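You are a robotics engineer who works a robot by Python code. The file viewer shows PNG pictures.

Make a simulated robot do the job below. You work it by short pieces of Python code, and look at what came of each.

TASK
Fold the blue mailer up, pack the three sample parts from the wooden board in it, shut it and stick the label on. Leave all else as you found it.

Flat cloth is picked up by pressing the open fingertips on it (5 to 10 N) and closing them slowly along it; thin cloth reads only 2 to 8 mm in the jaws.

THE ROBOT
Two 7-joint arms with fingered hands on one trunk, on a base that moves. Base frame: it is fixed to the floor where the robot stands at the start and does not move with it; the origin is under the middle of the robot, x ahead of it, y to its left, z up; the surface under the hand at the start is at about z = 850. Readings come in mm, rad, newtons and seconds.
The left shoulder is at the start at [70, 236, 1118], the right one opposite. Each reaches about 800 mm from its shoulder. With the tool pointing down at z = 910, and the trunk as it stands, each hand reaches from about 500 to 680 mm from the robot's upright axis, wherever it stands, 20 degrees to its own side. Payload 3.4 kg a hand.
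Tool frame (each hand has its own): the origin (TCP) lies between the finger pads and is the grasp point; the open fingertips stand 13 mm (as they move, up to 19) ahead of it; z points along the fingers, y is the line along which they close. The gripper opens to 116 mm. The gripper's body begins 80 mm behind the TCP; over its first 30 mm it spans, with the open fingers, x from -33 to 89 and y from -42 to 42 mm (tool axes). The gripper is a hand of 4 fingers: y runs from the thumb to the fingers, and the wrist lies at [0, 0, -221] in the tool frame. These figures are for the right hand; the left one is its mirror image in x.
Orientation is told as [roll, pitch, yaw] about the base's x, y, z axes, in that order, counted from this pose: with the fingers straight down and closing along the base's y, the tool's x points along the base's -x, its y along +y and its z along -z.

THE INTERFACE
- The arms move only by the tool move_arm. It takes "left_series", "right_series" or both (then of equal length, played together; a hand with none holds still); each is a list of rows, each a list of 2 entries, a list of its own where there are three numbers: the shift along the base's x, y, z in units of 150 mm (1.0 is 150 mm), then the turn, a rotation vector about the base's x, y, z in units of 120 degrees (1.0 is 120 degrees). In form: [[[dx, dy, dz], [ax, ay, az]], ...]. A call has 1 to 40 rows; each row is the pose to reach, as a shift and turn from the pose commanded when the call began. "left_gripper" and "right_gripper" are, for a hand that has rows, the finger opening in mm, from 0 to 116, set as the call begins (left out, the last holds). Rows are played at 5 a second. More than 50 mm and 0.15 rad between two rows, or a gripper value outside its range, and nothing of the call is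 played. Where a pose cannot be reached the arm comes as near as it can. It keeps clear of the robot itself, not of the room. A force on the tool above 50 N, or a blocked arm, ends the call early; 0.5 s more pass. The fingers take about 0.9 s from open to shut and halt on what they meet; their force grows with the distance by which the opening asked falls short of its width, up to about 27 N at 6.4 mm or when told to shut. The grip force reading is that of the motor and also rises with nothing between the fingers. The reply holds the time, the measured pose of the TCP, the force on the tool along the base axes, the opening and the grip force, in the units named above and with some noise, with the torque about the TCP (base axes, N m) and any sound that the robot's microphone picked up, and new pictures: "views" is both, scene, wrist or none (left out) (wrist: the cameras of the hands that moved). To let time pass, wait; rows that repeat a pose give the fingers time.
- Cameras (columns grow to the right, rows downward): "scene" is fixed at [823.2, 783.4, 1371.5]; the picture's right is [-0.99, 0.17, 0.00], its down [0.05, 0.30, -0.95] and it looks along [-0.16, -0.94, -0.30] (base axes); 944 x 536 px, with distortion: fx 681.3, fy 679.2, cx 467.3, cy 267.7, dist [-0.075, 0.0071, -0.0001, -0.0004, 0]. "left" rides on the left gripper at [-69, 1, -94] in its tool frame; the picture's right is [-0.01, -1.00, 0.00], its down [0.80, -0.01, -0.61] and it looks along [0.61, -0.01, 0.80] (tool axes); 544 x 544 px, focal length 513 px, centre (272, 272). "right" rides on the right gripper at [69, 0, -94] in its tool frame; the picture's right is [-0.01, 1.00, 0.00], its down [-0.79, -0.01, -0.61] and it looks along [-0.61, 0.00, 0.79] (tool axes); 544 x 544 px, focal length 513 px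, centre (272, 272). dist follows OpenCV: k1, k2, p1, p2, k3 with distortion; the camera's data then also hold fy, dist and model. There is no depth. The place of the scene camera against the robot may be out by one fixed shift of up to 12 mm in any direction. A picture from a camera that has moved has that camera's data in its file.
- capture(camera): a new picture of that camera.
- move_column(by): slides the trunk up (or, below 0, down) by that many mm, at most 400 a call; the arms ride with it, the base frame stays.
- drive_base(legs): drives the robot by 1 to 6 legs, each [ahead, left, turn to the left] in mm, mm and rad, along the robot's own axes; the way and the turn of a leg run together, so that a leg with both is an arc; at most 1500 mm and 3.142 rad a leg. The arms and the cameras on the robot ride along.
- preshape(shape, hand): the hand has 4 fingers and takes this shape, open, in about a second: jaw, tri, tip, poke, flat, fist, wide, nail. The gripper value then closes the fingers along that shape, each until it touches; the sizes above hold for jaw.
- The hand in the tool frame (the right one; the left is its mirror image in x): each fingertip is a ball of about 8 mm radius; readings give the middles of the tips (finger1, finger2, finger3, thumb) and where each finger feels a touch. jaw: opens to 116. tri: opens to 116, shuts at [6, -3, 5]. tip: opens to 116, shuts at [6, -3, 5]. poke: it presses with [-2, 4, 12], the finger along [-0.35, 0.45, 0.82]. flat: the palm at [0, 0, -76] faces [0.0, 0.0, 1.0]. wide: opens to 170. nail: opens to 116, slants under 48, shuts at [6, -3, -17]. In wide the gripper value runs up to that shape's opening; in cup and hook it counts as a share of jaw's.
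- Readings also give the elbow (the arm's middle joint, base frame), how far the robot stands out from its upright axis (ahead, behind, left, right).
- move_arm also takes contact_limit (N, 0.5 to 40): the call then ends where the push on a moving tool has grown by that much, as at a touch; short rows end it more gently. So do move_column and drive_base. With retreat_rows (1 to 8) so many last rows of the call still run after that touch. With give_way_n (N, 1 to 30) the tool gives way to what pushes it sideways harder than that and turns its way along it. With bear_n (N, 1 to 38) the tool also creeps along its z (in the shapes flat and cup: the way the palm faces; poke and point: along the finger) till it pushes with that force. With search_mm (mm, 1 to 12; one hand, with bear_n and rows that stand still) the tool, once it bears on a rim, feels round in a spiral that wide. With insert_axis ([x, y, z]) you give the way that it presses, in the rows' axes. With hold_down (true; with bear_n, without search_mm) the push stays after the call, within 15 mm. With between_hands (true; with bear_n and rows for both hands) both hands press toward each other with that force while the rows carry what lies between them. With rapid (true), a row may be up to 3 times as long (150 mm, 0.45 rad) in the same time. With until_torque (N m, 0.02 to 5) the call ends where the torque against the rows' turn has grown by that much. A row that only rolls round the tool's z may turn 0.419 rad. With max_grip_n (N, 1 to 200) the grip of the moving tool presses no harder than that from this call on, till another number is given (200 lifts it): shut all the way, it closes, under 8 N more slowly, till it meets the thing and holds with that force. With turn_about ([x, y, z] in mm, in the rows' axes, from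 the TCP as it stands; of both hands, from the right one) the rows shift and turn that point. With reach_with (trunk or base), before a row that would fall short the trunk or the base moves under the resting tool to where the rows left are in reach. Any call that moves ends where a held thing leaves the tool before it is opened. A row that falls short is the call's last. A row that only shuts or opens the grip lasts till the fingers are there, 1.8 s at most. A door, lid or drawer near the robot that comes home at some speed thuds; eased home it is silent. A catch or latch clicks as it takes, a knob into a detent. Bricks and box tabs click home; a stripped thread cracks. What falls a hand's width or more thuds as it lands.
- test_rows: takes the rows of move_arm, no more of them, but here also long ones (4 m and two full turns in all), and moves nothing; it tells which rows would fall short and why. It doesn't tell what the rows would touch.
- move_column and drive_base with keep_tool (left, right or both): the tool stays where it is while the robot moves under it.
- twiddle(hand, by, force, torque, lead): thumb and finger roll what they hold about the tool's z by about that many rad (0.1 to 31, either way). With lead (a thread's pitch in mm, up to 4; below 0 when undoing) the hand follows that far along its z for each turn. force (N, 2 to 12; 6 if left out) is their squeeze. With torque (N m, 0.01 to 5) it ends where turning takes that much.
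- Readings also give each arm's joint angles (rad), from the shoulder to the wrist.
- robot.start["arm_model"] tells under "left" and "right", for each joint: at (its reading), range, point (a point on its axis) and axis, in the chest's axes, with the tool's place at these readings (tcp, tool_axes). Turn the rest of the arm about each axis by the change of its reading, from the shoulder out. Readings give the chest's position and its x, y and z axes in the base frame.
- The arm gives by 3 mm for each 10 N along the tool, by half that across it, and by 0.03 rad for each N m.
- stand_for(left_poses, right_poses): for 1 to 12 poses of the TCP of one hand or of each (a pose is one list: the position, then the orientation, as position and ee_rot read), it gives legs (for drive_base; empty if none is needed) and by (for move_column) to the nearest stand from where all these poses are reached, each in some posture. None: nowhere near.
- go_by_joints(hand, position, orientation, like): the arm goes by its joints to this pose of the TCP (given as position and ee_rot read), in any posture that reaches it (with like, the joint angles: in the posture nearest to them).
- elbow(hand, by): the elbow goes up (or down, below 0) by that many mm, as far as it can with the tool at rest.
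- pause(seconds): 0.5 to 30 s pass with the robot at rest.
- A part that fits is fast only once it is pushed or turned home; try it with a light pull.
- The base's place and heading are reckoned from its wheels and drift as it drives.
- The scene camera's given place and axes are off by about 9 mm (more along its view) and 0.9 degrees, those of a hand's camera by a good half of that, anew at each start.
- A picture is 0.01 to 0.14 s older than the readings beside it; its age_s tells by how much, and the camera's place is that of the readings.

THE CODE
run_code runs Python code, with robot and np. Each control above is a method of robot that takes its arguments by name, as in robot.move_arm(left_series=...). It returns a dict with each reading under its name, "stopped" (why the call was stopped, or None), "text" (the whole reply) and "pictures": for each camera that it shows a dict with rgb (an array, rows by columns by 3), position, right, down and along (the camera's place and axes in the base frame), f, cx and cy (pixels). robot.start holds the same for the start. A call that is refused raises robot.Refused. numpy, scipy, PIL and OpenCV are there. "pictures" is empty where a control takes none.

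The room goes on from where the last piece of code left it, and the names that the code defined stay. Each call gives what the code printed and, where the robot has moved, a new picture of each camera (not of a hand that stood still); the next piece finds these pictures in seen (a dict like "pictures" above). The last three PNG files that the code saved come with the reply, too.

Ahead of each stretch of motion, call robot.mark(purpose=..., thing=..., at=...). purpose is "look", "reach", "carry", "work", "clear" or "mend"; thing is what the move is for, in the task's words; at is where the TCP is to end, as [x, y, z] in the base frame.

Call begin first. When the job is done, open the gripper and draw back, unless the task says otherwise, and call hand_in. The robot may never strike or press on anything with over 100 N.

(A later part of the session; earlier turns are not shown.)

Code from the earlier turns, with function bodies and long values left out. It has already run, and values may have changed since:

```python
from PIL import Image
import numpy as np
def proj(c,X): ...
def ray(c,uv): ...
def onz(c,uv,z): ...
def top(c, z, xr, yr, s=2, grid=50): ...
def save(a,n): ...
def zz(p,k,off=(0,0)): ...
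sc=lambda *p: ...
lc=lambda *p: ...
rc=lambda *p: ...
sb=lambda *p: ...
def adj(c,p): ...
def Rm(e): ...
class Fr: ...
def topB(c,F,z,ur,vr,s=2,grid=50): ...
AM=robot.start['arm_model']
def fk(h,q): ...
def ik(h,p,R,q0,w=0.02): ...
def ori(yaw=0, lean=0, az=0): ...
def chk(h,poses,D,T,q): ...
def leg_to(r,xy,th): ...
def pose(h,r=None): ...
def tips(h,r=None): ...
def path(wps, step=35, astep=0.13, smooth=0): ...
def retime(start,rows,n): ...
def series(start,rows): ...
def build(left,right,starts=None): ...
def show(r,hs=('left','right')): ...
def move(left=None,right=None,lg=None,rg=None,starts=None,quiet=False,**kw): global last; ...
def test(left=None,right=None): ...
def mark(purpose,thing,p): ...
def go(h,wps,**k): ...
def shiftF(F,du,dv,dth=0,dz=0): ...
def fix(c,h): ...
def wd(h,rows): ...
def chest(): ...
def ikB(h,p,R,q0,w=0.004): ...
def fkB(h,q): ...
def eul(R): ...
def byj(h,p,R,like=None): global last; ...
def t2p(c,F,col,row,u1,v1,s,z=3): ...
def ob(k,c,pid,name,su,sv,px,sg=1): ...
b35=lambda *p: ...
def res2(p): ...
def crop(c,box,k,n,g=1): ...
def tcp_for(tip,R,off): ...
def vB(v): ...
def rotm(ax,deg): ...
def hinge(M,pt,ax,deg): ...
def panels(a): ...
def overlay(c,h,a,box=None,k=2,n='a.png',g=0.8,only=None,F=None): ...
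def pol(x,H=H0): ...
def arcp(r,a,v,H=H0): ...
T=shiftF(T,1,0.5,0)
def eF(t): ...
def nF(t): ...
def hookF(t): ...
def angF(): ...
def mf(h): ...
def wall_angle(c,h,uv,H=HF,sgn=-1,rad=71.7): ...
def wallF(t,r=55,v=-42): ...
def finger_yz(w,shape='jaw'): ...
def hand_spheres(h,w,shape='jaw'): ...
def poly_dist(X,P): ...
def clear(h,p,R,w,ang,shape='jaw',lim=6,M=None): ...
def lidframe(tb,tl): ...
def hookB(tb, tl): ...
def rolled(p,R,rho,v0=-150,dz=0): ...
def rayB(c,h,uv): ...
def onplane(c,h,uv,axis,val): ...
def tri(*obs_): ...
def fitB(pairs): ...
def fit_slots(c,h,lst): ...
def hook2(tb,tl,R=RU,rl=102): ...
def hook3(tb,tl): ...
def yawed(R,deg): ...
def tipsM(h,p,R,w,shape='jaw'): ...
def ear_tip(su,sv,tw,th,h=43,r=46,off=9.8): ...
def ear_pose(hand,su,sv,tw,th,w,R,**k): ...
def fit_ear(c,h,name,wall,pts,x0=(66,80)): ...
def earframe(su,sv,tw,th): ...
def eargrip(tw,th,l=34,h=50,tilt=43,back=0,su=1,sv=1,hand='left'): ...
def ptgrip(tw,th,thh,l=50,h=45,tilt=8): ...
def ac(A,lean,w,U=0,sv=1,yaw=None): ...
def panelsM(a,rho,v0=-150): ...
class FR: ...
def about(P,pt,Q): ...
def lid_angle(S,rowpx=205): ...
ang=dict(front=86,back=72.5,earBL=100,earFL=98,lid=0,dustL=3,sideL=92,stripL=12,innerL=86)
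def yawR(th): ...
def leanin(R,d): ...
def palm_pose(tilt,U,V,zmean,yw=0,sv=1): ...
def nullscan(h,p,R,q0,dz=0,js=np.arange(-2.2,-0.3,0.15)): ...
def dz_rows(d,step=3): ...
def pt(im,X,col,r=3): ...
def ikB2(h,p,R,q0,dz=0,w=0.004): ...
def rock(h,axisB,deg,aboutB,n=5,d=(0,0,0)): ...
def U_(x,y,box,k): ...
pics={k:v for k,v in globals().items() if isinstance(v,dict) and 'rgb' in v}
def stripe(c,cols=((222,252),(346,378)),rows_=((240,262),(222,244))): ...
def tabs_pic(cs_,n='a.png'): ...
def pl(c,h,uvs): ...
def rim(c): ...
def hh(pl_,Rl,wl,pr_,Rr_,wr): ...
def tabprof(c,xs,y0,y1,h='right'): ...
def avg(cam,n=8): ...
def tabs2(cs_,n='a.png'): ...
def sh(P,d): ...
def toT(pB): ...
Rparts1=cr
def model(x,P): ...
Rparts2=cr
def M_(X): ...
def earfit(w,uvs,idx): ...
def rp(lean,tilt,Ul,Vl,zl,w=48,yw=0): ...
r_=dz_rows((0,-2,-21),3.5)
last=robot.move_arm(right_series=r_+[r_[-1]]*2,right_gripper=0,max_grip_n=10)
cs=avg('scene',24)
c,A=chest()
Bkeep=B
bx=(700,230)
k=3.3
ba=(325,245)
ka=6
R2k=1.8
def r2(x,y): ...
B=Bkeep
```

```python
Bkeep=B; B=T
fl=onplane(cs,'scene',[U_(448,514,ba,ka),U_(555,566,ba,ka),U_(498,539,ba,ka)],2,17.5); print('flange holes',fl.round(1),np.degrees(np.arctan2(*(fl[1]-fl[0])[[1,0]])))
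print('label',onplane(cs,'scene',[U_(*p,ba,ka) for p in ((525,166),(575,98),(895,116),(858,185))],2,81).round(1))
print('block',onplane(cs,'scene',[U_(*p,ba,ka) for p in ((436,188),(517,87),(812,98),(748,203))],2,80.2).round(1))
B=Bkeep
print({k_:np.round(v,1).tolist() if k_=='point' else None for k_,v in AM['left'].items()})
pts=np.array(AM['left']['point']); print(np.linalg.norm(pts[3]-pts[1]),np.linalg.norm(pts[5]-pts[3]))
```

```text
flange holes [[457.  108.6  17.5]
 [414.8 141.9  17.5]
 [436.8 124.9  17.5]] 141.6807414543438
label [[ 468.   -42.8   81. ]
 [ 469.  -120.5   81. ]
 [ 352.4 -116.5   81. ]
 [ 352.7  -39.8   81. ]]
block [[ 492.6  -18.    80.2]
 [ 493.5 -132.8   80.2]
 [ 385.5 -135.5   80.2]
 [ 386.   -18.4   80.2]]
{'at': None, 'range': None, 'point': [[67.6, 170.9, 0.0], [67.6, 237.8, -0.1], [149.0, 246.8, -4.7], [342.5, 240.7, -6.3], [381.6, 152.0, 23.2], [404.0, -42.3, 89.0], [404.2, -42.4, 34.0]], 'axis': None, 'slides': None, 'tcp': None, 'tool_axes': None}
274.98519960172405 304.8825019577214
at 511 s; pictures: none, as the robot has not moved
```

```python
def shoulderT(st,h='left'):
    u,v,th,z=st; return np.r_[np.array([u,v])+rotm((0,0,1),th)[:2,:2]@[65,238 if h=='left' else -238],z]
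def elbowT(S,W,psi,h='left'):
    d=np.linalg.norm(W-S); e=(W-S)/d; a=(275**2-305**2+d*d)/(2*d); r=np.sqrt(max(275**2-a*a,0))
    o=np.cross([0,0,1],e)*(1 if h=='left' else -1); o/=np.linalg.norm(o); u=np.cross(e,o)*(1 if h=='left' else -1)
    return S+a*e+r*(np.cos(np.radians(psi))*o+np.sin(np.radians(psi))*u),d
def boxT(bp,X): return np.array(X,float)@rotm((0,0,1),bp[2]).T+[bp[0],bp[1],0]
ang.update(sideR=90,stripR=88,innerR=92,earFR=90,earBR=90,front=86,back=86)
def arm_clear(st,bp,pT,psis=(-25,0,25)):
    S=shoulderT(st); W=np.array(pT,float)+[0,0,221]; out=[]
    for psi in psis:
        E,d=elbowT(S,W,psi); X=np.r_[np.linspace(W,E,12),np.linspace(E,S,8)]; r=np.r_[55,np.full(9,48),60,70,np.full(8,60)]
        out.append(min((poly_dist(X,boxT(bp,panels(ang)[n]))-r).min() for n in ('lid','tuck','dustL')))
    return round(d),np.round(out)
parts={'gear':(449,231,14),'flange':(436,126.5,14),'ring':(457,34.4,14)}
for st,bp in (((-172,-6,-12,349),(165,-80,-12)),((-172,-6,-12,349),(175,-95,-14)),((-172,-6,-12,400),(175,-95,-14))):
    print(st,bp)
    for n,p in parts.items(): print('  ',n,arm_clear(st,bp,p),arm_clear(st,bp,np.array(p)+[0,0,95]))
    for v in (-60,0,60):
        p=boxT(bp,[0,v,14]); print('   put',v,p.round(),arm_clear(st,bp,p),arm_clear(st,bp,p+[0,0,95]))
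# present swivel of the left arm for comparison
S=T.b(chest()[0]+chest()[1]@np.array(AM['left']['point'][1])); p,R=pose('left'); W=toT(p-221*R[:,2]); E=T.b(last['left_elbow'])
print([ (psi,np.linalg.norm(elbowT(S,W,psi)[0]-E).round()) for psi in range(-40,30,10)])
```

```text
(-172, -6, -12, 349) (165, -80, -12)
   gear (521, array([173., 181., 185.])) (509, array([205., 219., 224.]))
   flange (515, array([ 99., 110., 115.])) (503, array([143., 160., 164.]))
   ring (558, array([48., 64., 75.])) (546, array([101., 111., 114.]))
   put -60 [ 153. -139.   14.] (426, array([32., 32., 32.])) (411, array([48., 48., 48.]))
   put 0 [165. -80.  14.] (386, array([32., 32., 32.])) (369, array([48., 48., 48.]))
   put 60 [177. -21.  14.] (352, array([32., 32., 32.])) (334, array([48., 48., 48.]))
(-172, -6, -12, 349) (175, -95, -14)
   gear (521, array([185., 191., 191.])) (509, array([218., 227., 227.]))
   flange (515, array([106., 113., 116.])) (503, array([151., 163., 164.]))
   ring (558, array([53., 66., 74.])) (546, array([109., 118., 120.]))
   put -60 [ 160. -153.   14.] (442, array([32., 32., 32.])) (428, array([48., 48., 48.]))
   put 0 [175. -95.  14.] (403, array([32., 32., 32.])) (387, array([48., 48., 48.]))
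   put 60 [190. -37.  14.] (370, array([32., 32., 32.])) (353, array([48., 48., 48.]))
(-172, -6, -12, 400) (175, -95, -14)
   gear (534, array([183., 190., 191.])) (513, array([220., 227., 227.]))
   flange (529, array([106., 113., 116.])) (507, array([155., 164., 164.]))
   ring (570, array([58., 67., 74.])) (551, array([111., 119., 122.]))
   put -60 [ 160. -153.   14.] (458, array([32., 32., 32.])) (433, array([48., 48., 48.]))
   put 0 [175. -95.  14.] (421, array([32., 32., 32.])) (393, array([48., 48., 48.]))
   put 60 [190. -37.  14.] (389, array([32., 32., 32.])) (359, array([48., 48., 48.]))
[(-40, np.float64(125.0)), (-30, np.float64(86.0)), (-20, np.float64(47.0)), (-10, np.float64(8.0)), (0, np.float64(32.0)), (10, np.float64(72.0)), (20, np.float64(111.0))]
at 511 s; pictures: none, as the robot has not moved
```

```python
mark('clear','blue mailer: left wall',pose('left')[0]+[0,0,100])
last=robot.move_arm(left_series=dz_rows((0,0,9),5)*2,right_series=dz_rows((0,0,10),5)*2,left_gripper=34,right_gripper=0,max_grip_n=200); show(last); print(tips('left').round(1),tips('right').round(1))
def fromT(pT,RT=None):
    p=B.b(T.w(np.array(pT,float)))
    return p if RT is None else (p,B.R.T@T.R@RT)
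# where the left hand has to wait so that the drive brings it over the gear
ax0=T.b([*last['robot x, y, heading'][:2],850.3])[:2]; h0=np.degrees(last['robot x, y, heading'][2]-T.th); st=(-172,-6,-12)
Q=rotm((0,0,1),h0-st[2]); pw=np.r_[ax0,0]+Q@(np.array([449,231,135.])-[st[0],st[1],0]); Lw=fromT(pw,Q@ori(90)); print(pw)
Bn=Fr(T.w([165,-80,0]),T.th+np.radians(-12))
def toB(F,P): return B.b(F.w(P[0])),B.R.T@F.R@P[1]
Gr=pose('right'); Gr2=toB(Bn,Gr); pl0=pose('left')
rowsL=go('left',[(pl0[0]+[-8,2,85],pl0[1]),Lw],smooth=1); rowsR=[Gr]*3+path([Gr,sh(Gr,(4,-15,2)),sh(Gr2,(-3,15,2)),Gr2],step=24)
print(len(rowsL),len(rowsR)); print(robot.test_rows(**build(rowsL,rowsR))['text'].split('\n')[0])
for P in rowsL[:5]: print(P[0].round(),clear('left',*P,34,ang,lim=6))
```

```text
t 513.0 stopped None
  left [ 13.6 111.7  42.5] z [ 0.59 -0.03 -0.81] y [-0.03 -1.    0.02] F [ 0.  -0.5 -0.2] w 35.5 g 0.1 q [ 0.87  1.11 -1.19  2.04 -2.44  1.05  2.53]
  right [  13.  -111.5   35.1] z [ 0.72 -0.   -0.7 ] y [-0.    1.   -0.01] F [0.3 0.8 1.1] w 12.1 g 19.0 q [ 1.64  0.08 -2.13  1.74  0.71 -1.29  0.49]
  | right_touch: [[19.0, 12.4, 0.8], [-18.1, 10.1, 2.1], [-18.5, 1.6, 2.3], [17.7, 3.2, 0.8]]
  | left joints allow a turn about the tool's z of: [6.109, -0.524]
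  | right joints allow a turn about the tool's z of: [3.665, -3.84]
  | stops so far: 2, the hardest at 54 N
[[  0.4  86.6  29.1]
 [ 31.3  86.8  50.5]
 [ 31.8 136.4  50.4]
 [  3.  136.4  27.6]] [[   1.3  -93.9   20.5]
 [  28.9  -96.5   45.5]
 [  27.4 -115.5   48.1]
 [   0.3 -113.3   21. ]]
[174.27407481 357.77170162 135.        ]
14 12
every row is in reach
[ 11. 112.  75.] {}
[  8. 114. 105.] {}
[  8. 120. 123.] {}
[  9. 129. 128.] {}
[ 12. 139. 129.] {}
at 513 s; pictures: scene, left
```

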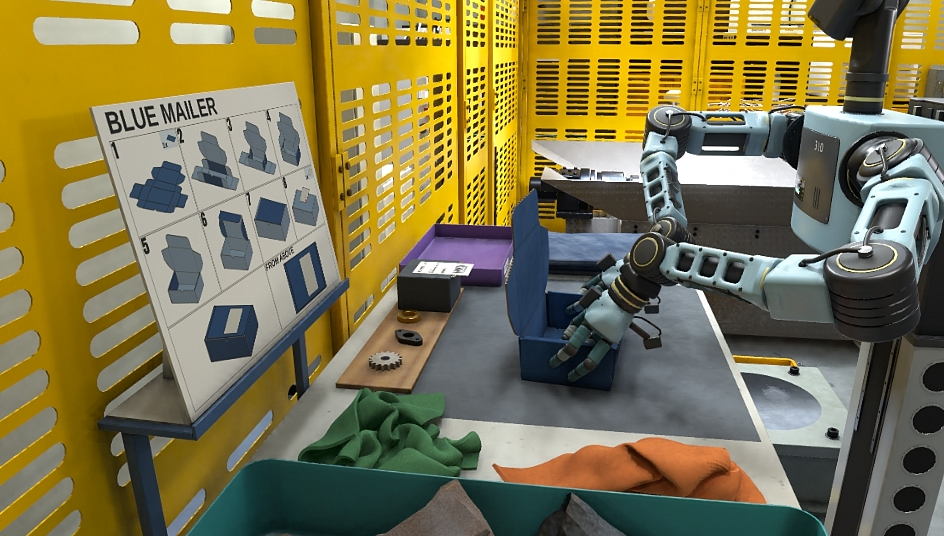

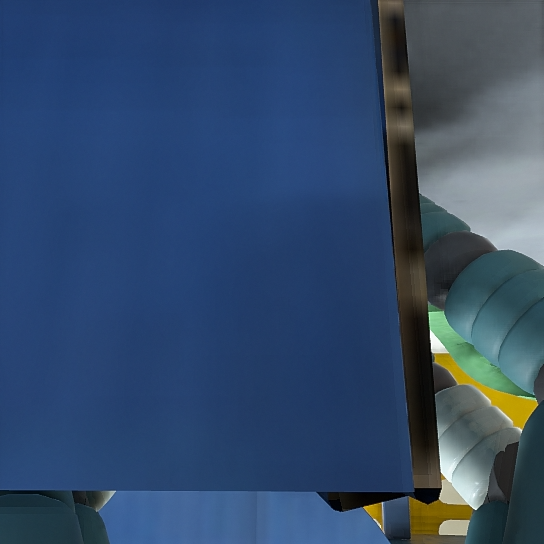

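```python
B=shiftF(B,7.8,5,-4)
Lw=fromT(pw,Q@ori(90)); Gr=pose('right'); Gr2=toB(Bn,Gr); pl0=pose('left')
rowsL=go('left',[(pl0[0]+[0,2,85],pl0[1]),Lw],smooth=1); rowsR=[Gr]*3+path([Gr,sh(Gr,(4,-15,2)),sh(Gr2,(-3,15,2)),Gr2],step=21)
n=max(len(rowsL),len(rowsR)); rowsL+= [rowsL[-1]]*(n-len(rowsL)); rowsR+=[rowsR[-1]]*(n-len(rowsR))
print(n,robot.test_rows(**build(rowsL,rowsR))['text'].split('\n')[0])
mark('carry','blue mailer: out of the lane to the parts',Gr2[0])
move(rowsL,rowsR,lg=60)
B=Bn; show(last)
cs=avg('scene',8); overlay(cs,'scene',ang,(440,150,740,400),3.3,'a.png',0.6)
```

```text
14 every row is in reach
t 516.8 stopped None
  left [ 13.8 229.6 133.2] z [ 0. -0. -1.] y [-0.94 -0.33 -0.  ] F [-0.6  0.1  0.2] w 60.0 g 0.1 q [ 1.34  0.87 -1.18  1.25 -1.78  1.72  0.54]
  right [  64.1 -321.9   36.6] z [ 0.72 -0.01 -0.7 ] y [ 0.01  1.   -0.  ] F [ 0.7  0.5 -0.1] w 10.0 g 18.3 q [ 1.66  0.78 -2.2   2.04  0.44 -1.12  0.32]
  | right_touch: [[19.1, 11.5, 1.1], [-17.9, 12.1, 1.6], [-19.5, 1.1, 2.5], [17.6, 2.8, 2.0]]
  | left joints allow a turn about the tool's z of: [3.491, -2.443]
  | right joints allow a turn about the tool's z of: [4.363, -3.491]
  | stops so far: 2, the hardest at 54 N
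t 516.8 stopped None
  left [-80.3 428.4 133.2] z [ 0. -0. -1.] y [-0.91 -0.41 -0.  ] F [-0.6  0.1  0.2] w 60.0 g 0.1 q [ 1.34  0.87 -1.18  1.25 -1.78  1.72  0.54]
  right [  14.4 -117.2   36.6] z [ 0.71  0.05 -0.7 ] y [-0.07  1.   -0.  ] F [ 0.6  0.5 -0.1] w 10.0 g 18.3 q [ 1.66  0.78 -2.2   2.04  0.44 -1.12  0.32]
  | right_touch: [[19.1, 11.5, 1.1], [-17.9, 12.1, 1.6], [-19.5, 1.1, 2.5], [17.6, 2.8, 2.0]]
  | left joints allow a turn about the tool's z of: [3.491, -2.443]
  | right joints allow a turn about the tool's z of: [4.363, -3.491]
  | stops so far: 2, the hardest at 54 N
at 517 s; pictures: scene, right, left, a.png
```

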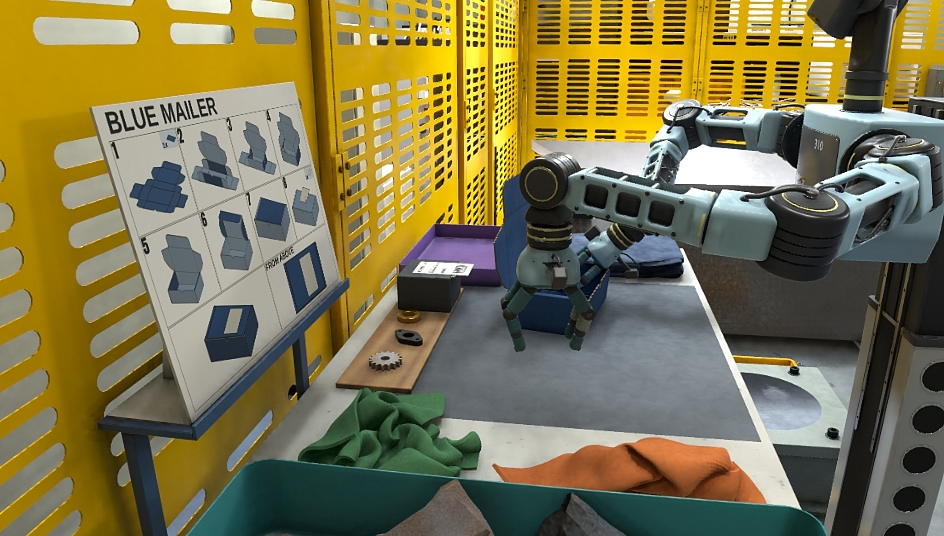

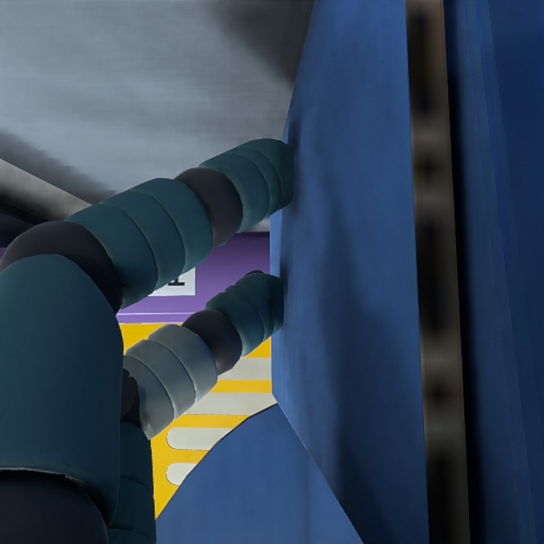

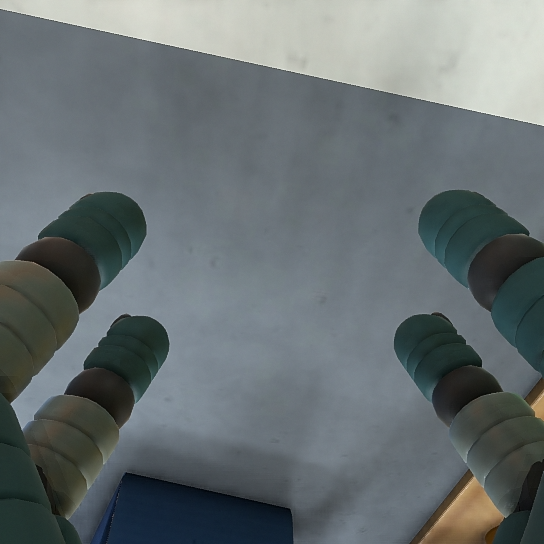

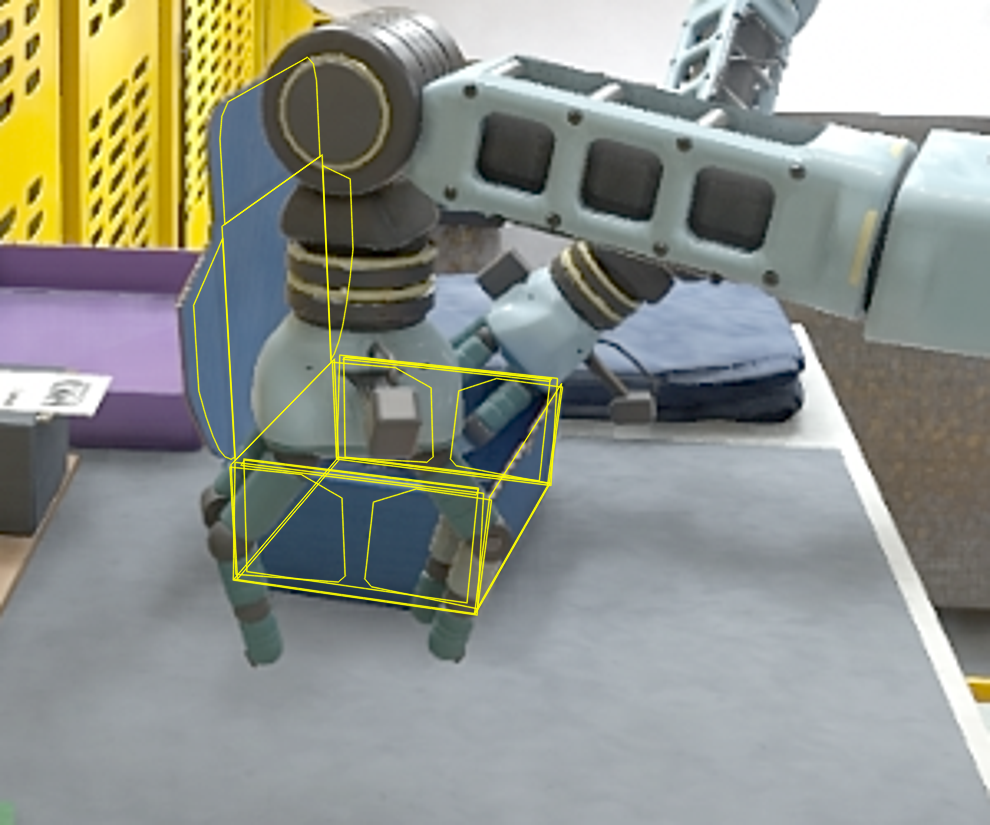

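```python
pr0=pose('right'); Pk=fromT((20,-260,190),ori(70,40,-90))
mark('clear','blue mailer: right wall',Pk[0])
last=robot.move_arm(right_series=dz_rows((0,2,3),5)*3,right_gripper=36)
pr0=pose('right'); print(last['right_width'],tips('right').round(1))
rows=go('right',[(pr0[0]+[0,0,90],pr0[1]),Pk],smooth=1); print(len(rows),robot.test_rows(**build(None,rows))['text'].split('\n')[0])
if last['right_width']>28: move(None,rows)
cs=avg('scene',8); overlay(cs,'scene',ang,(440,150,740,400),3.3,'a.png',0.6)
tgt=T.w([st[0],st[1],0]); leg=leg_to(last,tgt,T.th+np.radians(st[2])); print(leg)
def eulT(RT): return eul(B.R.T@T.R@RT)
print(robot.stand_for(left_poses=[[*map(float,T.w(p)),*eulT(ori(90))] for p in parts.values()])['text'])
```

```text
37.1 [[   0.5  -83.6   21.4]
 [  28.4  -85.9   47.4]
 [  31.4 -137.2   49. ]
 [   6.1 -139.1   21.7]]
14 every row is in reach
t 521.4 stopped None
  right [-103.7 -206.5  190.5] z [-0.13  0.63 -0.76] y [-0.97  0.06  0.22] F [-0.3  0.4 -1.4] w 36.1 g 0.2 q [ 2.05  1.51 -2.04  1.96  2.26 -1.28 -2.44]
  | right joints allow a turn about the tool's z of: [5.411, -0.524]
  | stops so far: 2, the hardest at 54 N
[209.29197857197974, 21.514059209565474, -0.2146532100541348]
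legs: None
by: None
at 521 s; pictures: scene, right, a.png
```

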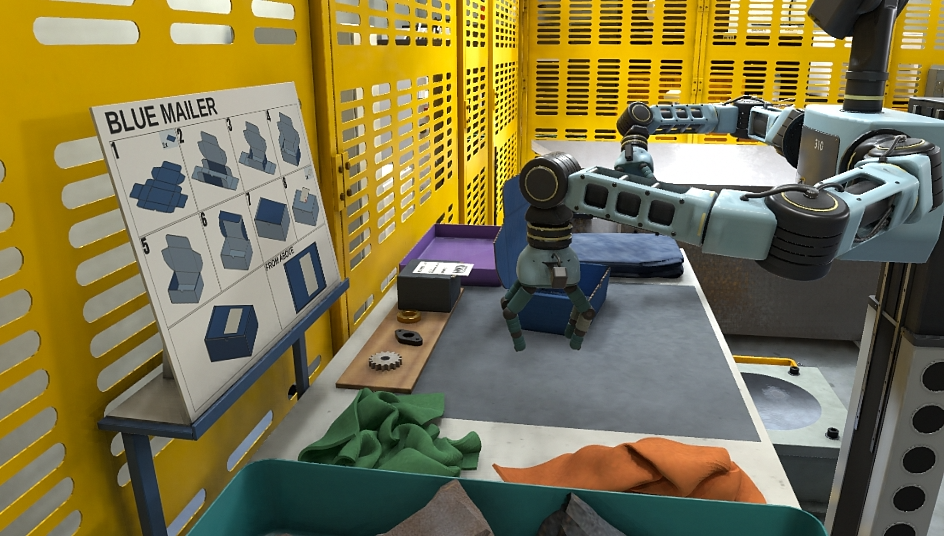

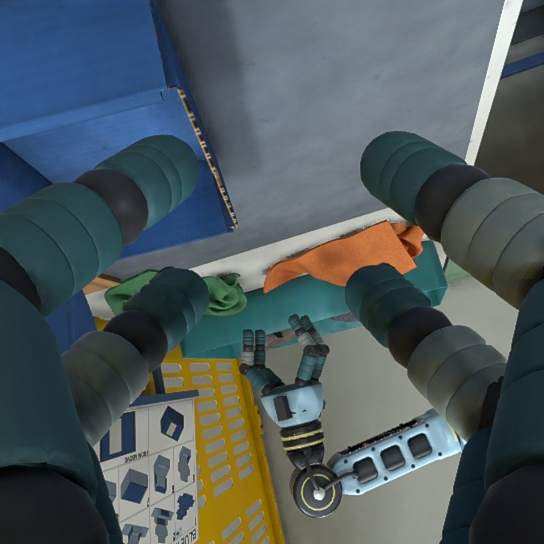

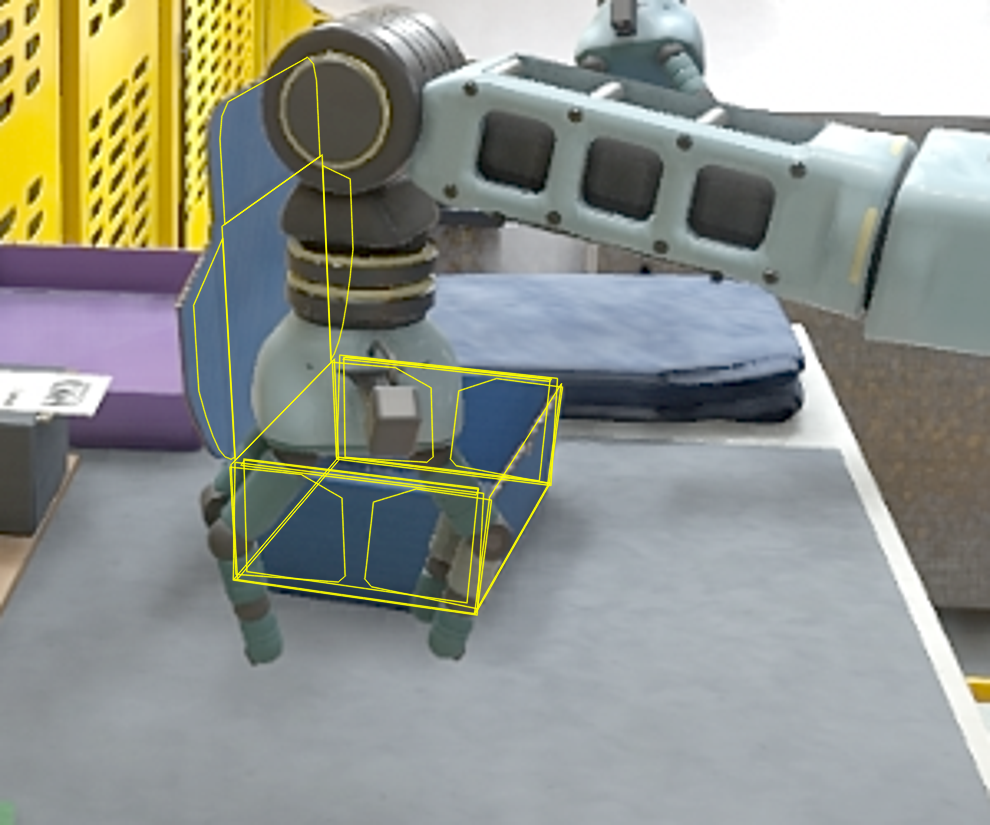

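```python
c=avg('scene',6); overlay(c,'scene',ang,k=1.6,n='a.png')
print(ang); print(T.w([0,0,0]),np.degrees(T.th)); print(toT([0,0,0]),np.degrees(B.th-T.th))
print(eulT(ori(90)))
pw=T.w([449,231,14]); print(pw)
print(robot.stand_for(left_poses=[list(pw)+list(eulT(ori(90)))])['text'] if True else '')
```

```text
{'front': 86, 'back': 86, 'earBL': 90, 'earFL': 90, 'lid': 0, 'dustL': 3, 'sideL': 90, 'stripL': 80, 'innerL': 100, 'earBR': 90, 'earFR': 90, 'sideR': 90, 'stripR': 88, 'innerR': 92}
[ 290.00811703 -335.05534696  850.3       ] -19.77928802948504
[165. -80.   0.] -12.000000000000002
[0.0, 0.0, 1.2255826269800814]
[ 790.68842174 -269.62421929  864.3       ]
legs: None
by: None
at 521 s; pictures: scene, a.png
```

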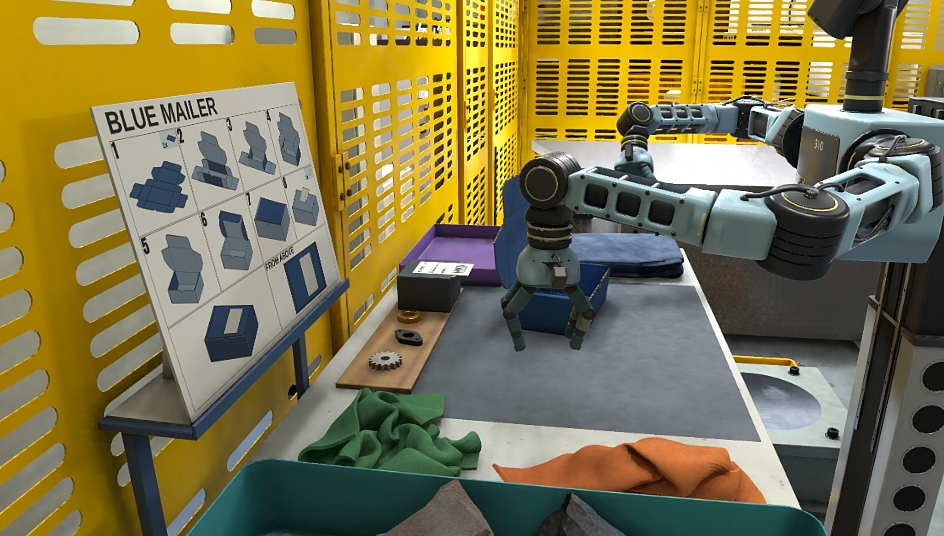

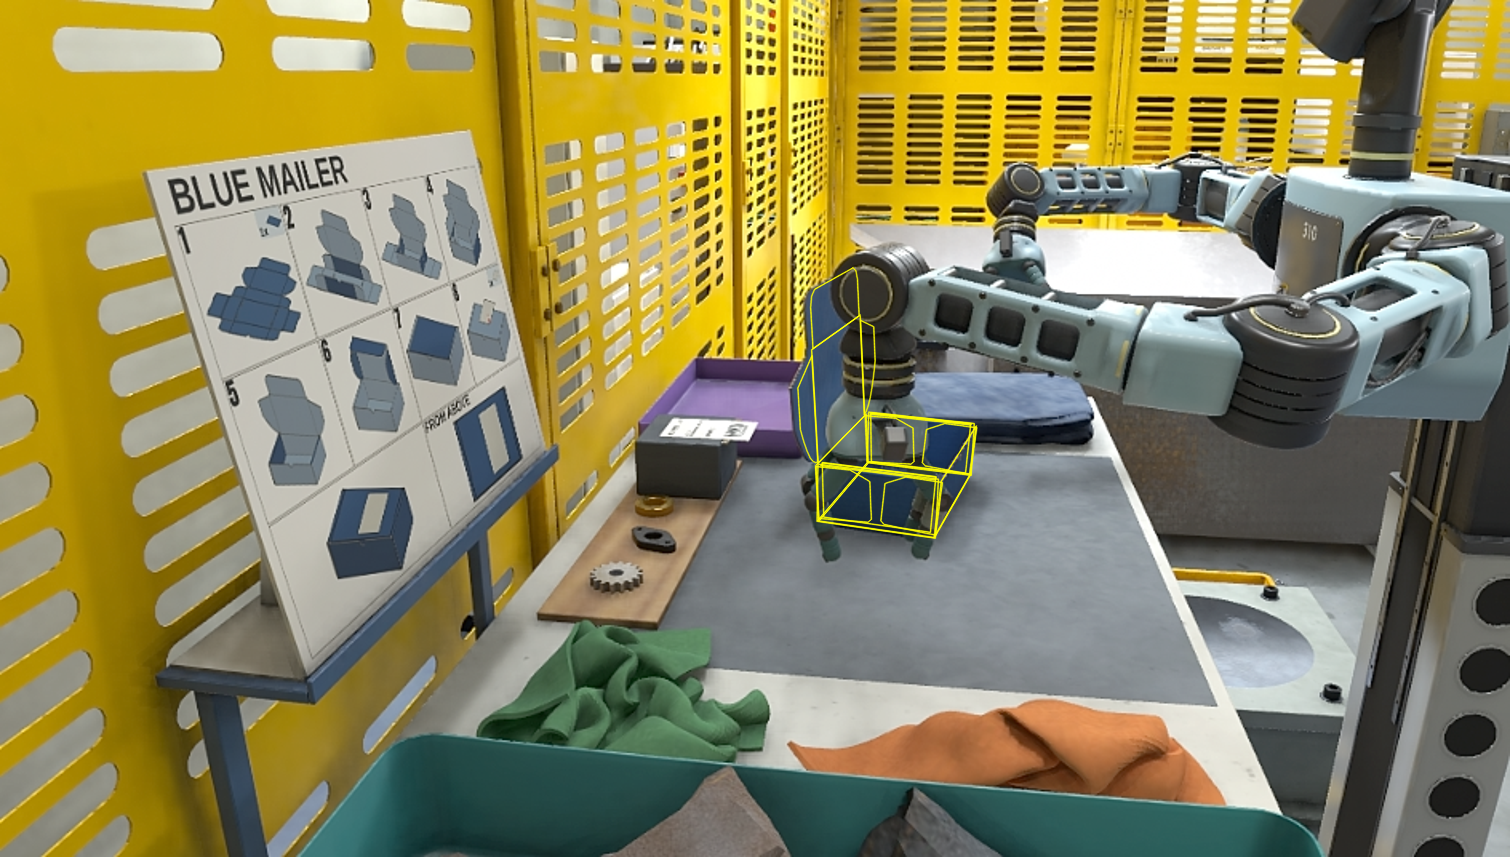

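```python
def endpos(legs):
    x,y,h=last['robot x, y, heading']
    for a,l,f in legs:
        if abs(f)>1e-4: d=np.array([[np.sin(f),-(1-np.cos(f))],[1-np.cos(f),np.sin(f)]])/f@[a,l]
        else: d=np.array([a,l])
        c,s=np.cos(h),np.sin(h); x+=c*d[0]-s*d[1]; y+=s*d[0]+c*d[1]; h+=f
    return T.b([x,y,850])[:2].round(),round(np.degrees(h-T.th),1)
for U in (200,280,340,380,420,449):
    for nm,R in (('vert',ori(90)),('lean25',ori(90,25,180))):
        r=robot.stand_for(left_poses=[list(T.w([U,231,14]))+list(eulT(R))])
        print(U,nm,r.get('legs'),r.get('by'), endpos(r['legs']) if r.get('legs') is not None else '')
```

```text
200 vert [[0.0, 0.0, -0.262]] -100.0 (array([-382.,   -6.]), np.float64(-14.7))
200 lean25 [] 0.0 (array([-382.,   -6.]), np.float64(0.3))
280 vert [[0.0, 0.0, -1.047]] -100.0 (array([-382.,   -6.]), np.float64(-59.7))
280 lean25 [[0.0, 0.0, -0.262]] 0.0 (array([-382.,   -6.]), np.float64(-14.7))
340 vert [[0.0, 150.0, 0.0], [0.0, 0.0, -1.047]] -100.0 (array([-383.,  144.]), np.float64(-59.7))
340 lean25 [[0.0, 0.0, -0.524]] -100.0 (array([-382.,   -6.]), np.float64(-29.7))
380 vert [[0.0, 150.0, 0.0], [0.0, 0.0, -1.047]] -100.0 (array([-383.,  144.]), np.float64(-59.7))
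380 lean25 [[0.0, 75.0, 0.0], [0.0, 0.0, -1.047]] 0.0 (array([-382.,   69.]), np.float64(-59.7))
420 vert None None 
420 lean25 [[0.0, 150.0, 0.0], [0.0, 0.0, -1.047]] -100.0 (array([-383.,  144.]), np.float64(-59.7))
449 vert None None 
449 lean25 [[0.0, 150.0, 0.0], [0.0, 0.0, -1.047]] -100.0 (array([-383.,  144.]), np.float64(-59.7))
at 521 s; pictures: scene
```

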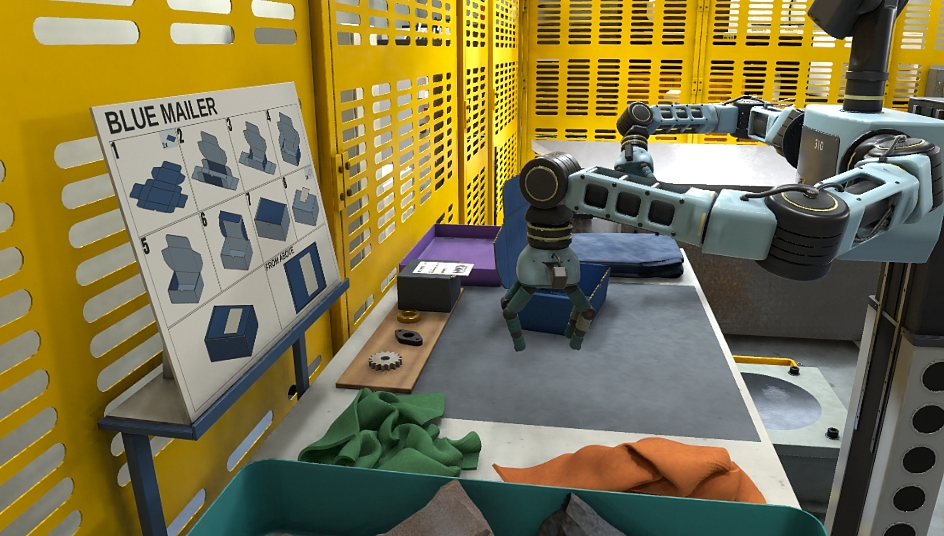

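```python
def sf(L=None,R=None):
    kw={}
    if L: kw['left_poses']=[list(T.w(p))+list(eulT(R_)) for p,R_ in L]
    if R: kw['right_poses']=[list(T.w(p))+list(eulT(R_)) for p,R_ in R]
    r=robot.stand_for(**kw)
    return (r.get('legs'),r.get('by'),endpos(r['legs']) if r.get('legs') is not None else '')
for V in (-600,-300,0,300,600,900):
    for U in (150,220,280):
        print(V,U,sf([((U,V+238,100),ori(90))],[((U,V-238,100),ori(90))]))
```

```text
-600 150 ([[0.0, -300.0, 0.0]], 0.0, (array([-380., -306.]), np.float64(0.3)))
-600 220 (None, None, '')
-600 280 (None, None, '')
-300 150 ([[0.0, -300.0, 0.0]], 0.0, (array([-380., -306.]), np.float64(0.3)))
-300 220 ([[0.0, -300.0, 0.0]], 0.0, (array([-380., -306.]), np.float64(0.3)))
-300 280 (None, None, '')
0 150 ([], 0.0, (array([-382.,   -6.]), np.float64(0.3)))
0 220 ([], 0.0, (array([-382.,   -6.]), np.float64(0.3)))
0 280 (None, None, '')
300 150 ([[0.0, 300.0, 0.0]], 0.0, (array([-384.,  294.]), np.float64(0.3)))
300 220 ([[0.0, 300.0, 0.0]], 0.0, (array([-384.,  294.]), np.float64(0.3)))
300 280 (None, None, '')
600 150 ([[0.0, 600.0, 0.0]], 0.0, (array([-385.,  594.]), np.float64(0.3)))
600 220 ([[0.0, 600.0, 0.0]], 0.0, (array([-385.,  594.]), np.float64(0.3)))
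600 280 (None, None, '')
900 150 (None, None, '')
900 220 (None, None, '')
900 280 (None, None, '')
at 521 s; pictures: scene
```

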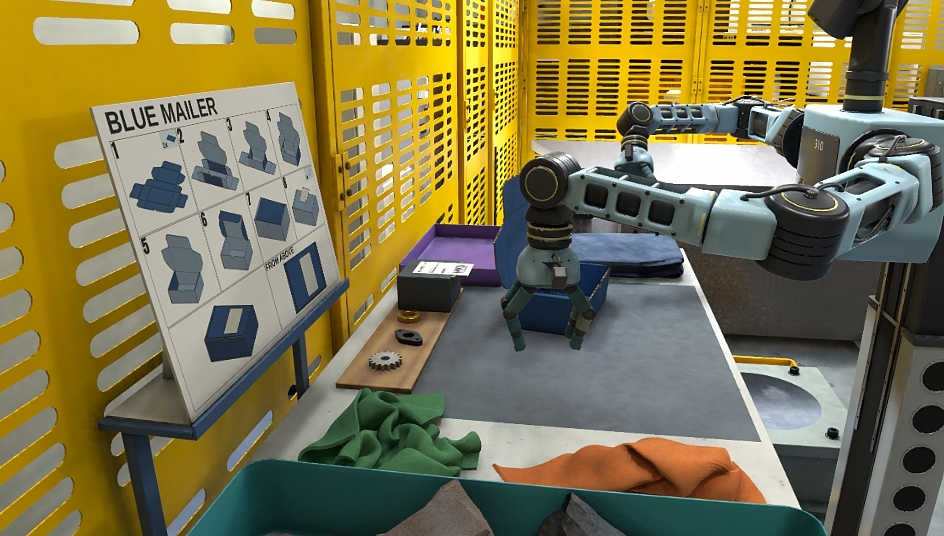

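```python
pT=(-222,-392,110); RT=ori(5,25,-55)
p,R=fromT(pT,RT)
rows=go('right',[(p,R)],step=45,astep=0.145)
print(len(rows),wd('right',rows)); test(right=rows)
print('cam',np.array(pT)+RT@[69,0,-94], RT@[-0.61,0,0.79])
q=last['right_joint angles']
for p_,R_ in rows:
    o=ikB('right',p_,R_,q); q=o[0] if isinstance(o,tuple) else o
    print(np.round(q,2))
```

```text
9 [352. 334. 318. 304. 293. 284. 278. 274. 274.]
TEST every row is in reach
right fingertips at the last pose, as now bent (base frame): [[-64.0, -600.0, 970.0], [-27.0, -607.0, 961.0], [-42.0, -654.0, 943.0], [-77.0, -645.0, 950.0]]
cam [-266.097452   -433.20328767  209.77326201] [ 0.39978911  0.3500622  -0.84488172]
[ 2.06  1.61 -2.03  2.04  2.17 -1.34 -2.29]
[ 2.05  1.71 -2.    2.12  2.1  -1.41 -2.14]
[ 2.02  1.81 -1.97  2.18  2.04 -1.48 -2.01]
[ 1.99  1.91 -1.94  2.24  1.99 -1.55 -1.9 ]
[ 1.96  2.   -1.9   2.29  1.95 -1.62 -1.8 ]
[ 1.91  2.09 -1.88  2.32  1.91 -1.68 -1.72]
[ 1.86  2.17 -1.85  2.35  1.87 -1.73 -1.65]
[ 1.82  2.25 -1.84  2.36  1.82 -1.77 -1.6 ]
[ 1.76  2.32 -1.83  2.36  1.78 -1.8  -1.55]
at 521 s; pictures: scene
```

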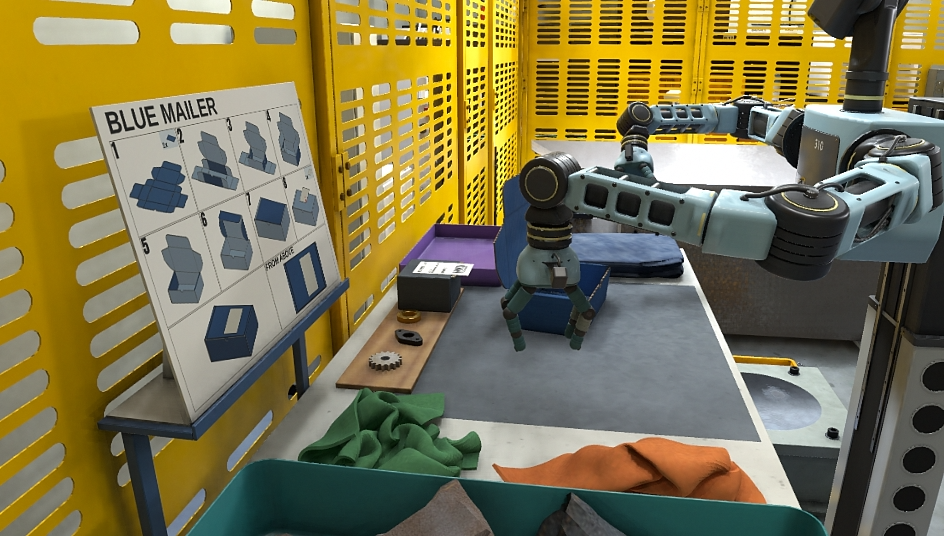

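```python
mark('look','room for the base under the table',p)
move(right=rows,rg=100)
c=avg('right',8); cu=c
im=np.clip((c['rgb']/255.)**0.6*255,0,255).astype(np.uint8); save(np.array(Image.fromarray(im).resize((1088,1088),Image.BICUBIC)),'a.png')
```

```text
t 523.7 stopped None
  right [-314.8 -386.8  110.2] z [-0.31  0.29 -0.9 ] y [-0.23  0.9   0.37] F [-0.2  0.2 -0.2] w 101.1 g 0.0 q [ 1.63  2.3  -1.76  2.36  1.82 -1.72 -1.57]
  | right joints allow a turn about the tool's z of: [4.712, -1.396]
  | stops so far: 2, the hardest at 54 N
at 524 s; pictures: scene, right, a.png
```

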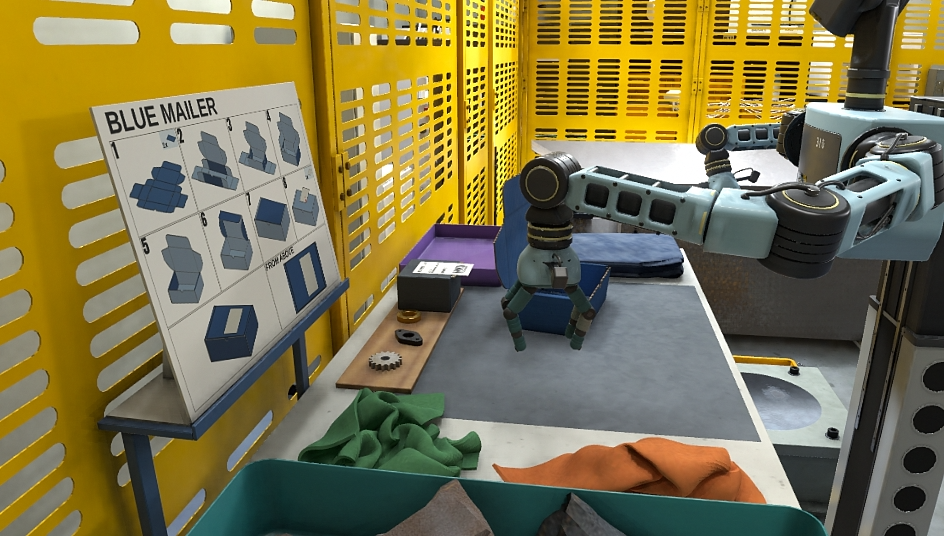

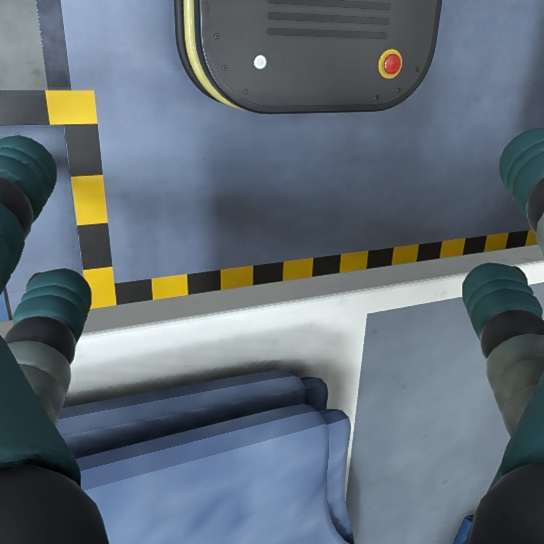

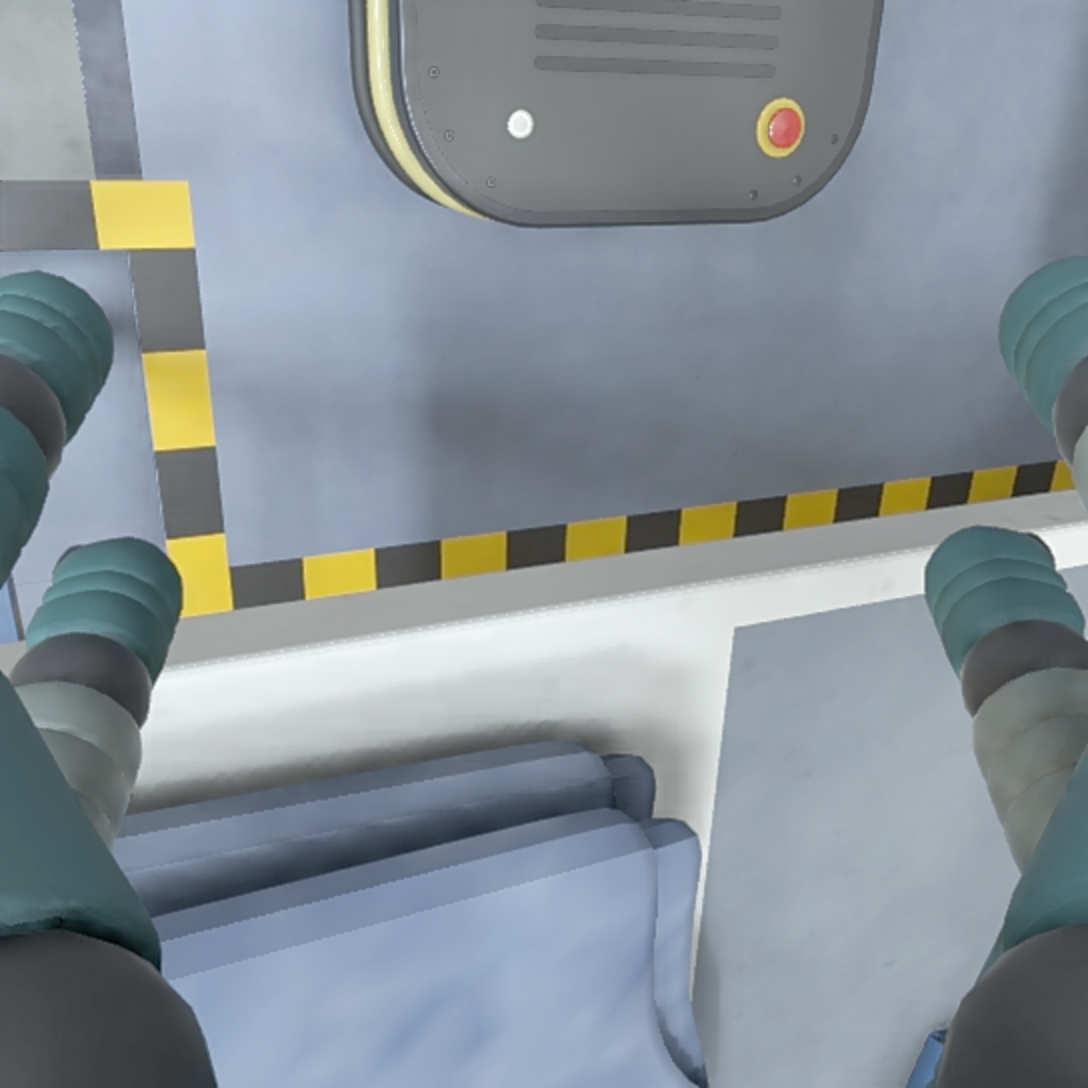

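```python
B1=B; B=T
print('tape',onplane(cu,'right',np.array([[116,283],[116,305],[300,260],[300,281],[530,231],[530,246],[95,91]],float),2,-850).round())
for z in(-850,-700,-600,-550):
    print(z,'base',onplane(cu,'right',np.array([[260,113],[370,110],[178,30],[440,10],[205,20]],float),2,z).round().tolist())
print('edge',onplane(cu,'right',np.array([[100,335],[450,272]],float),2,0).round())
for z in(-300,-500,-600): print(z,onplane(cu,'right',np.array([[116,306],[300,281],[530,246]],float),2,z).round().tolist())
B=B1
```

```text
tape [[ 210. -367. -850.]
 [ 263. -372. -850.]
 [ 212.   74. -850.]
 [ 270.   77. -850.]
 [ 214.  831. -850.]
 [ 264.  846. -850.]
 [-186. -369. -850.]]
-850 base [[-140.0, -38.0, -850.0], [-142.0, 233.0, -850.0], [-295.0, -207.0, -850.0], [-356.0, 391.0, -850.0], [-314.0, -154.0, -850.0]]
-700 base [[-158.0, -94.0, -700.0], [-160.0, 139.0, -700.0], [-291.0, -239.0, -700.0], [-344.0, 274.0, -700.0], [-307.0, -194.0, -700.0]]
-600 base [[-170.0, -132.0, -600.0], [-172.0, 76.0, -600.0], [-288.0, -261.0, -600.0], [-335.0, 197.0, -600.0], [-303.0, -220.0, -600.0]]
-550 base [[-176.0, -151.0, -550.0], [-178.0, 45.0, -550.0], [-287.0, -272.0, -550.0], [-331.0, 158.0, -550.0], [-301.0, -234.0, -550.0]]
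edge [[-146. -433.    0.]
 [-150. -237.    0.]]
-300 [[-9.0, -406.0, -300.0], [-7.0, -189.0, -300.0], [-10.0, 184.0, -300.0]]
-500 [[91.0, -394.0, -500.0], [94.0, -92.0, -500.0], [90.0, 425.0, -500.0]]
-600 [[141.0, -388.0, -600.0], [144.0, -44.0, -600.0], [140.0, 545.0, -600.0]]
at 524 s; pictures: none, as the robot has not moved
```

```python
print('relbow',T.b(last['right_elbow']).round())
robot.mark(purpose='reach',thing='sample part (gear)',at=[round(float(v),1) for v in T.w([449,231,135])])
t0=last['time']
last=robot.drive_base(legs=[leg]); print(last['text'])
x,y,h=last['robot x, y, heading']; print(T.b([x,y,850]).round(1),np.degrees(h-T.th))
print(T.b(last['left_position']).round(1))
cl=avg('left',8); cs=avg('scene',6); crop(cl,(0,0,544,544),2,'a.png') if False else save(np.array(Image.fromarray(cl['rgb']).resize((1088,1088),Image.BICUBIC)),'a.png')
```

```text
relbow [-473. -465.  338.]
time: 525.9
left_position: [786.3, -277.2, 983.7]
left_ee_rot: [0.0, -0.001, 1.213]
left_contact_force: [-0.3, 0.0, 0.5]
left_torque: [0.0, 0.01, -0.03]
left_width: 60.0
left_grip_force: 0.1
left_shape: wide
left_fingertips: [[-18.7, 37.7, 3.8], [18.9, 37.9, 5.1], [18.4, -38.7, 3.2], [-18.2, -38.4, 5.0]]
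left_joint angles: [1.337, 0.867, -1.182, 1.237, -1.785, 1.716, 0.532]
left_elbow: [573.4, -61.6, 1169.0]
right_position: [46.9, -693.9, 960.4]
right_ee_rot: [0.39, 0.217, -0.439]
right_contact_force: [-0.4, 0.6, -0.5]
right_torque: [-0.01, -0.01, -0.01]
right_width: 101.1
right_grip_force: 0.0
right_shape: jaw
right_fingertips: [[18.7, 57.1, 5.2], [-17.9, 58.3, 5.0], [-19.4, -58.3, 5.2], [18.3, -58.0, 4.6]]
right_joint angles: [1.627, 2.302, -1.761, 2.361, 1.819, -1.721, -1.571]
right_elbow: [-200.6, -615.9, 1191.4]
trunk travel left (down, up): [-710.0, 230.0]
robot x, y, heading: [122.3, -278.9, -0.563]
stands out: [633.0, 263.0, 497.0, 531.0]
chest position: [122.7, -282.1, 1203.9]
chest axes: [[0.8445, -0.5355, -0.0026], [0.5355, 0.8446, 0.0004], [0.002, -0.0017, 1.0]]
stops so far: 2, the hardest at 54 N
[-176.8   -3.9   -0.3] -12.478235836380302
[447.4 222.4 133.4]
at 526 s; pictures: scene, right, left, a.png
```

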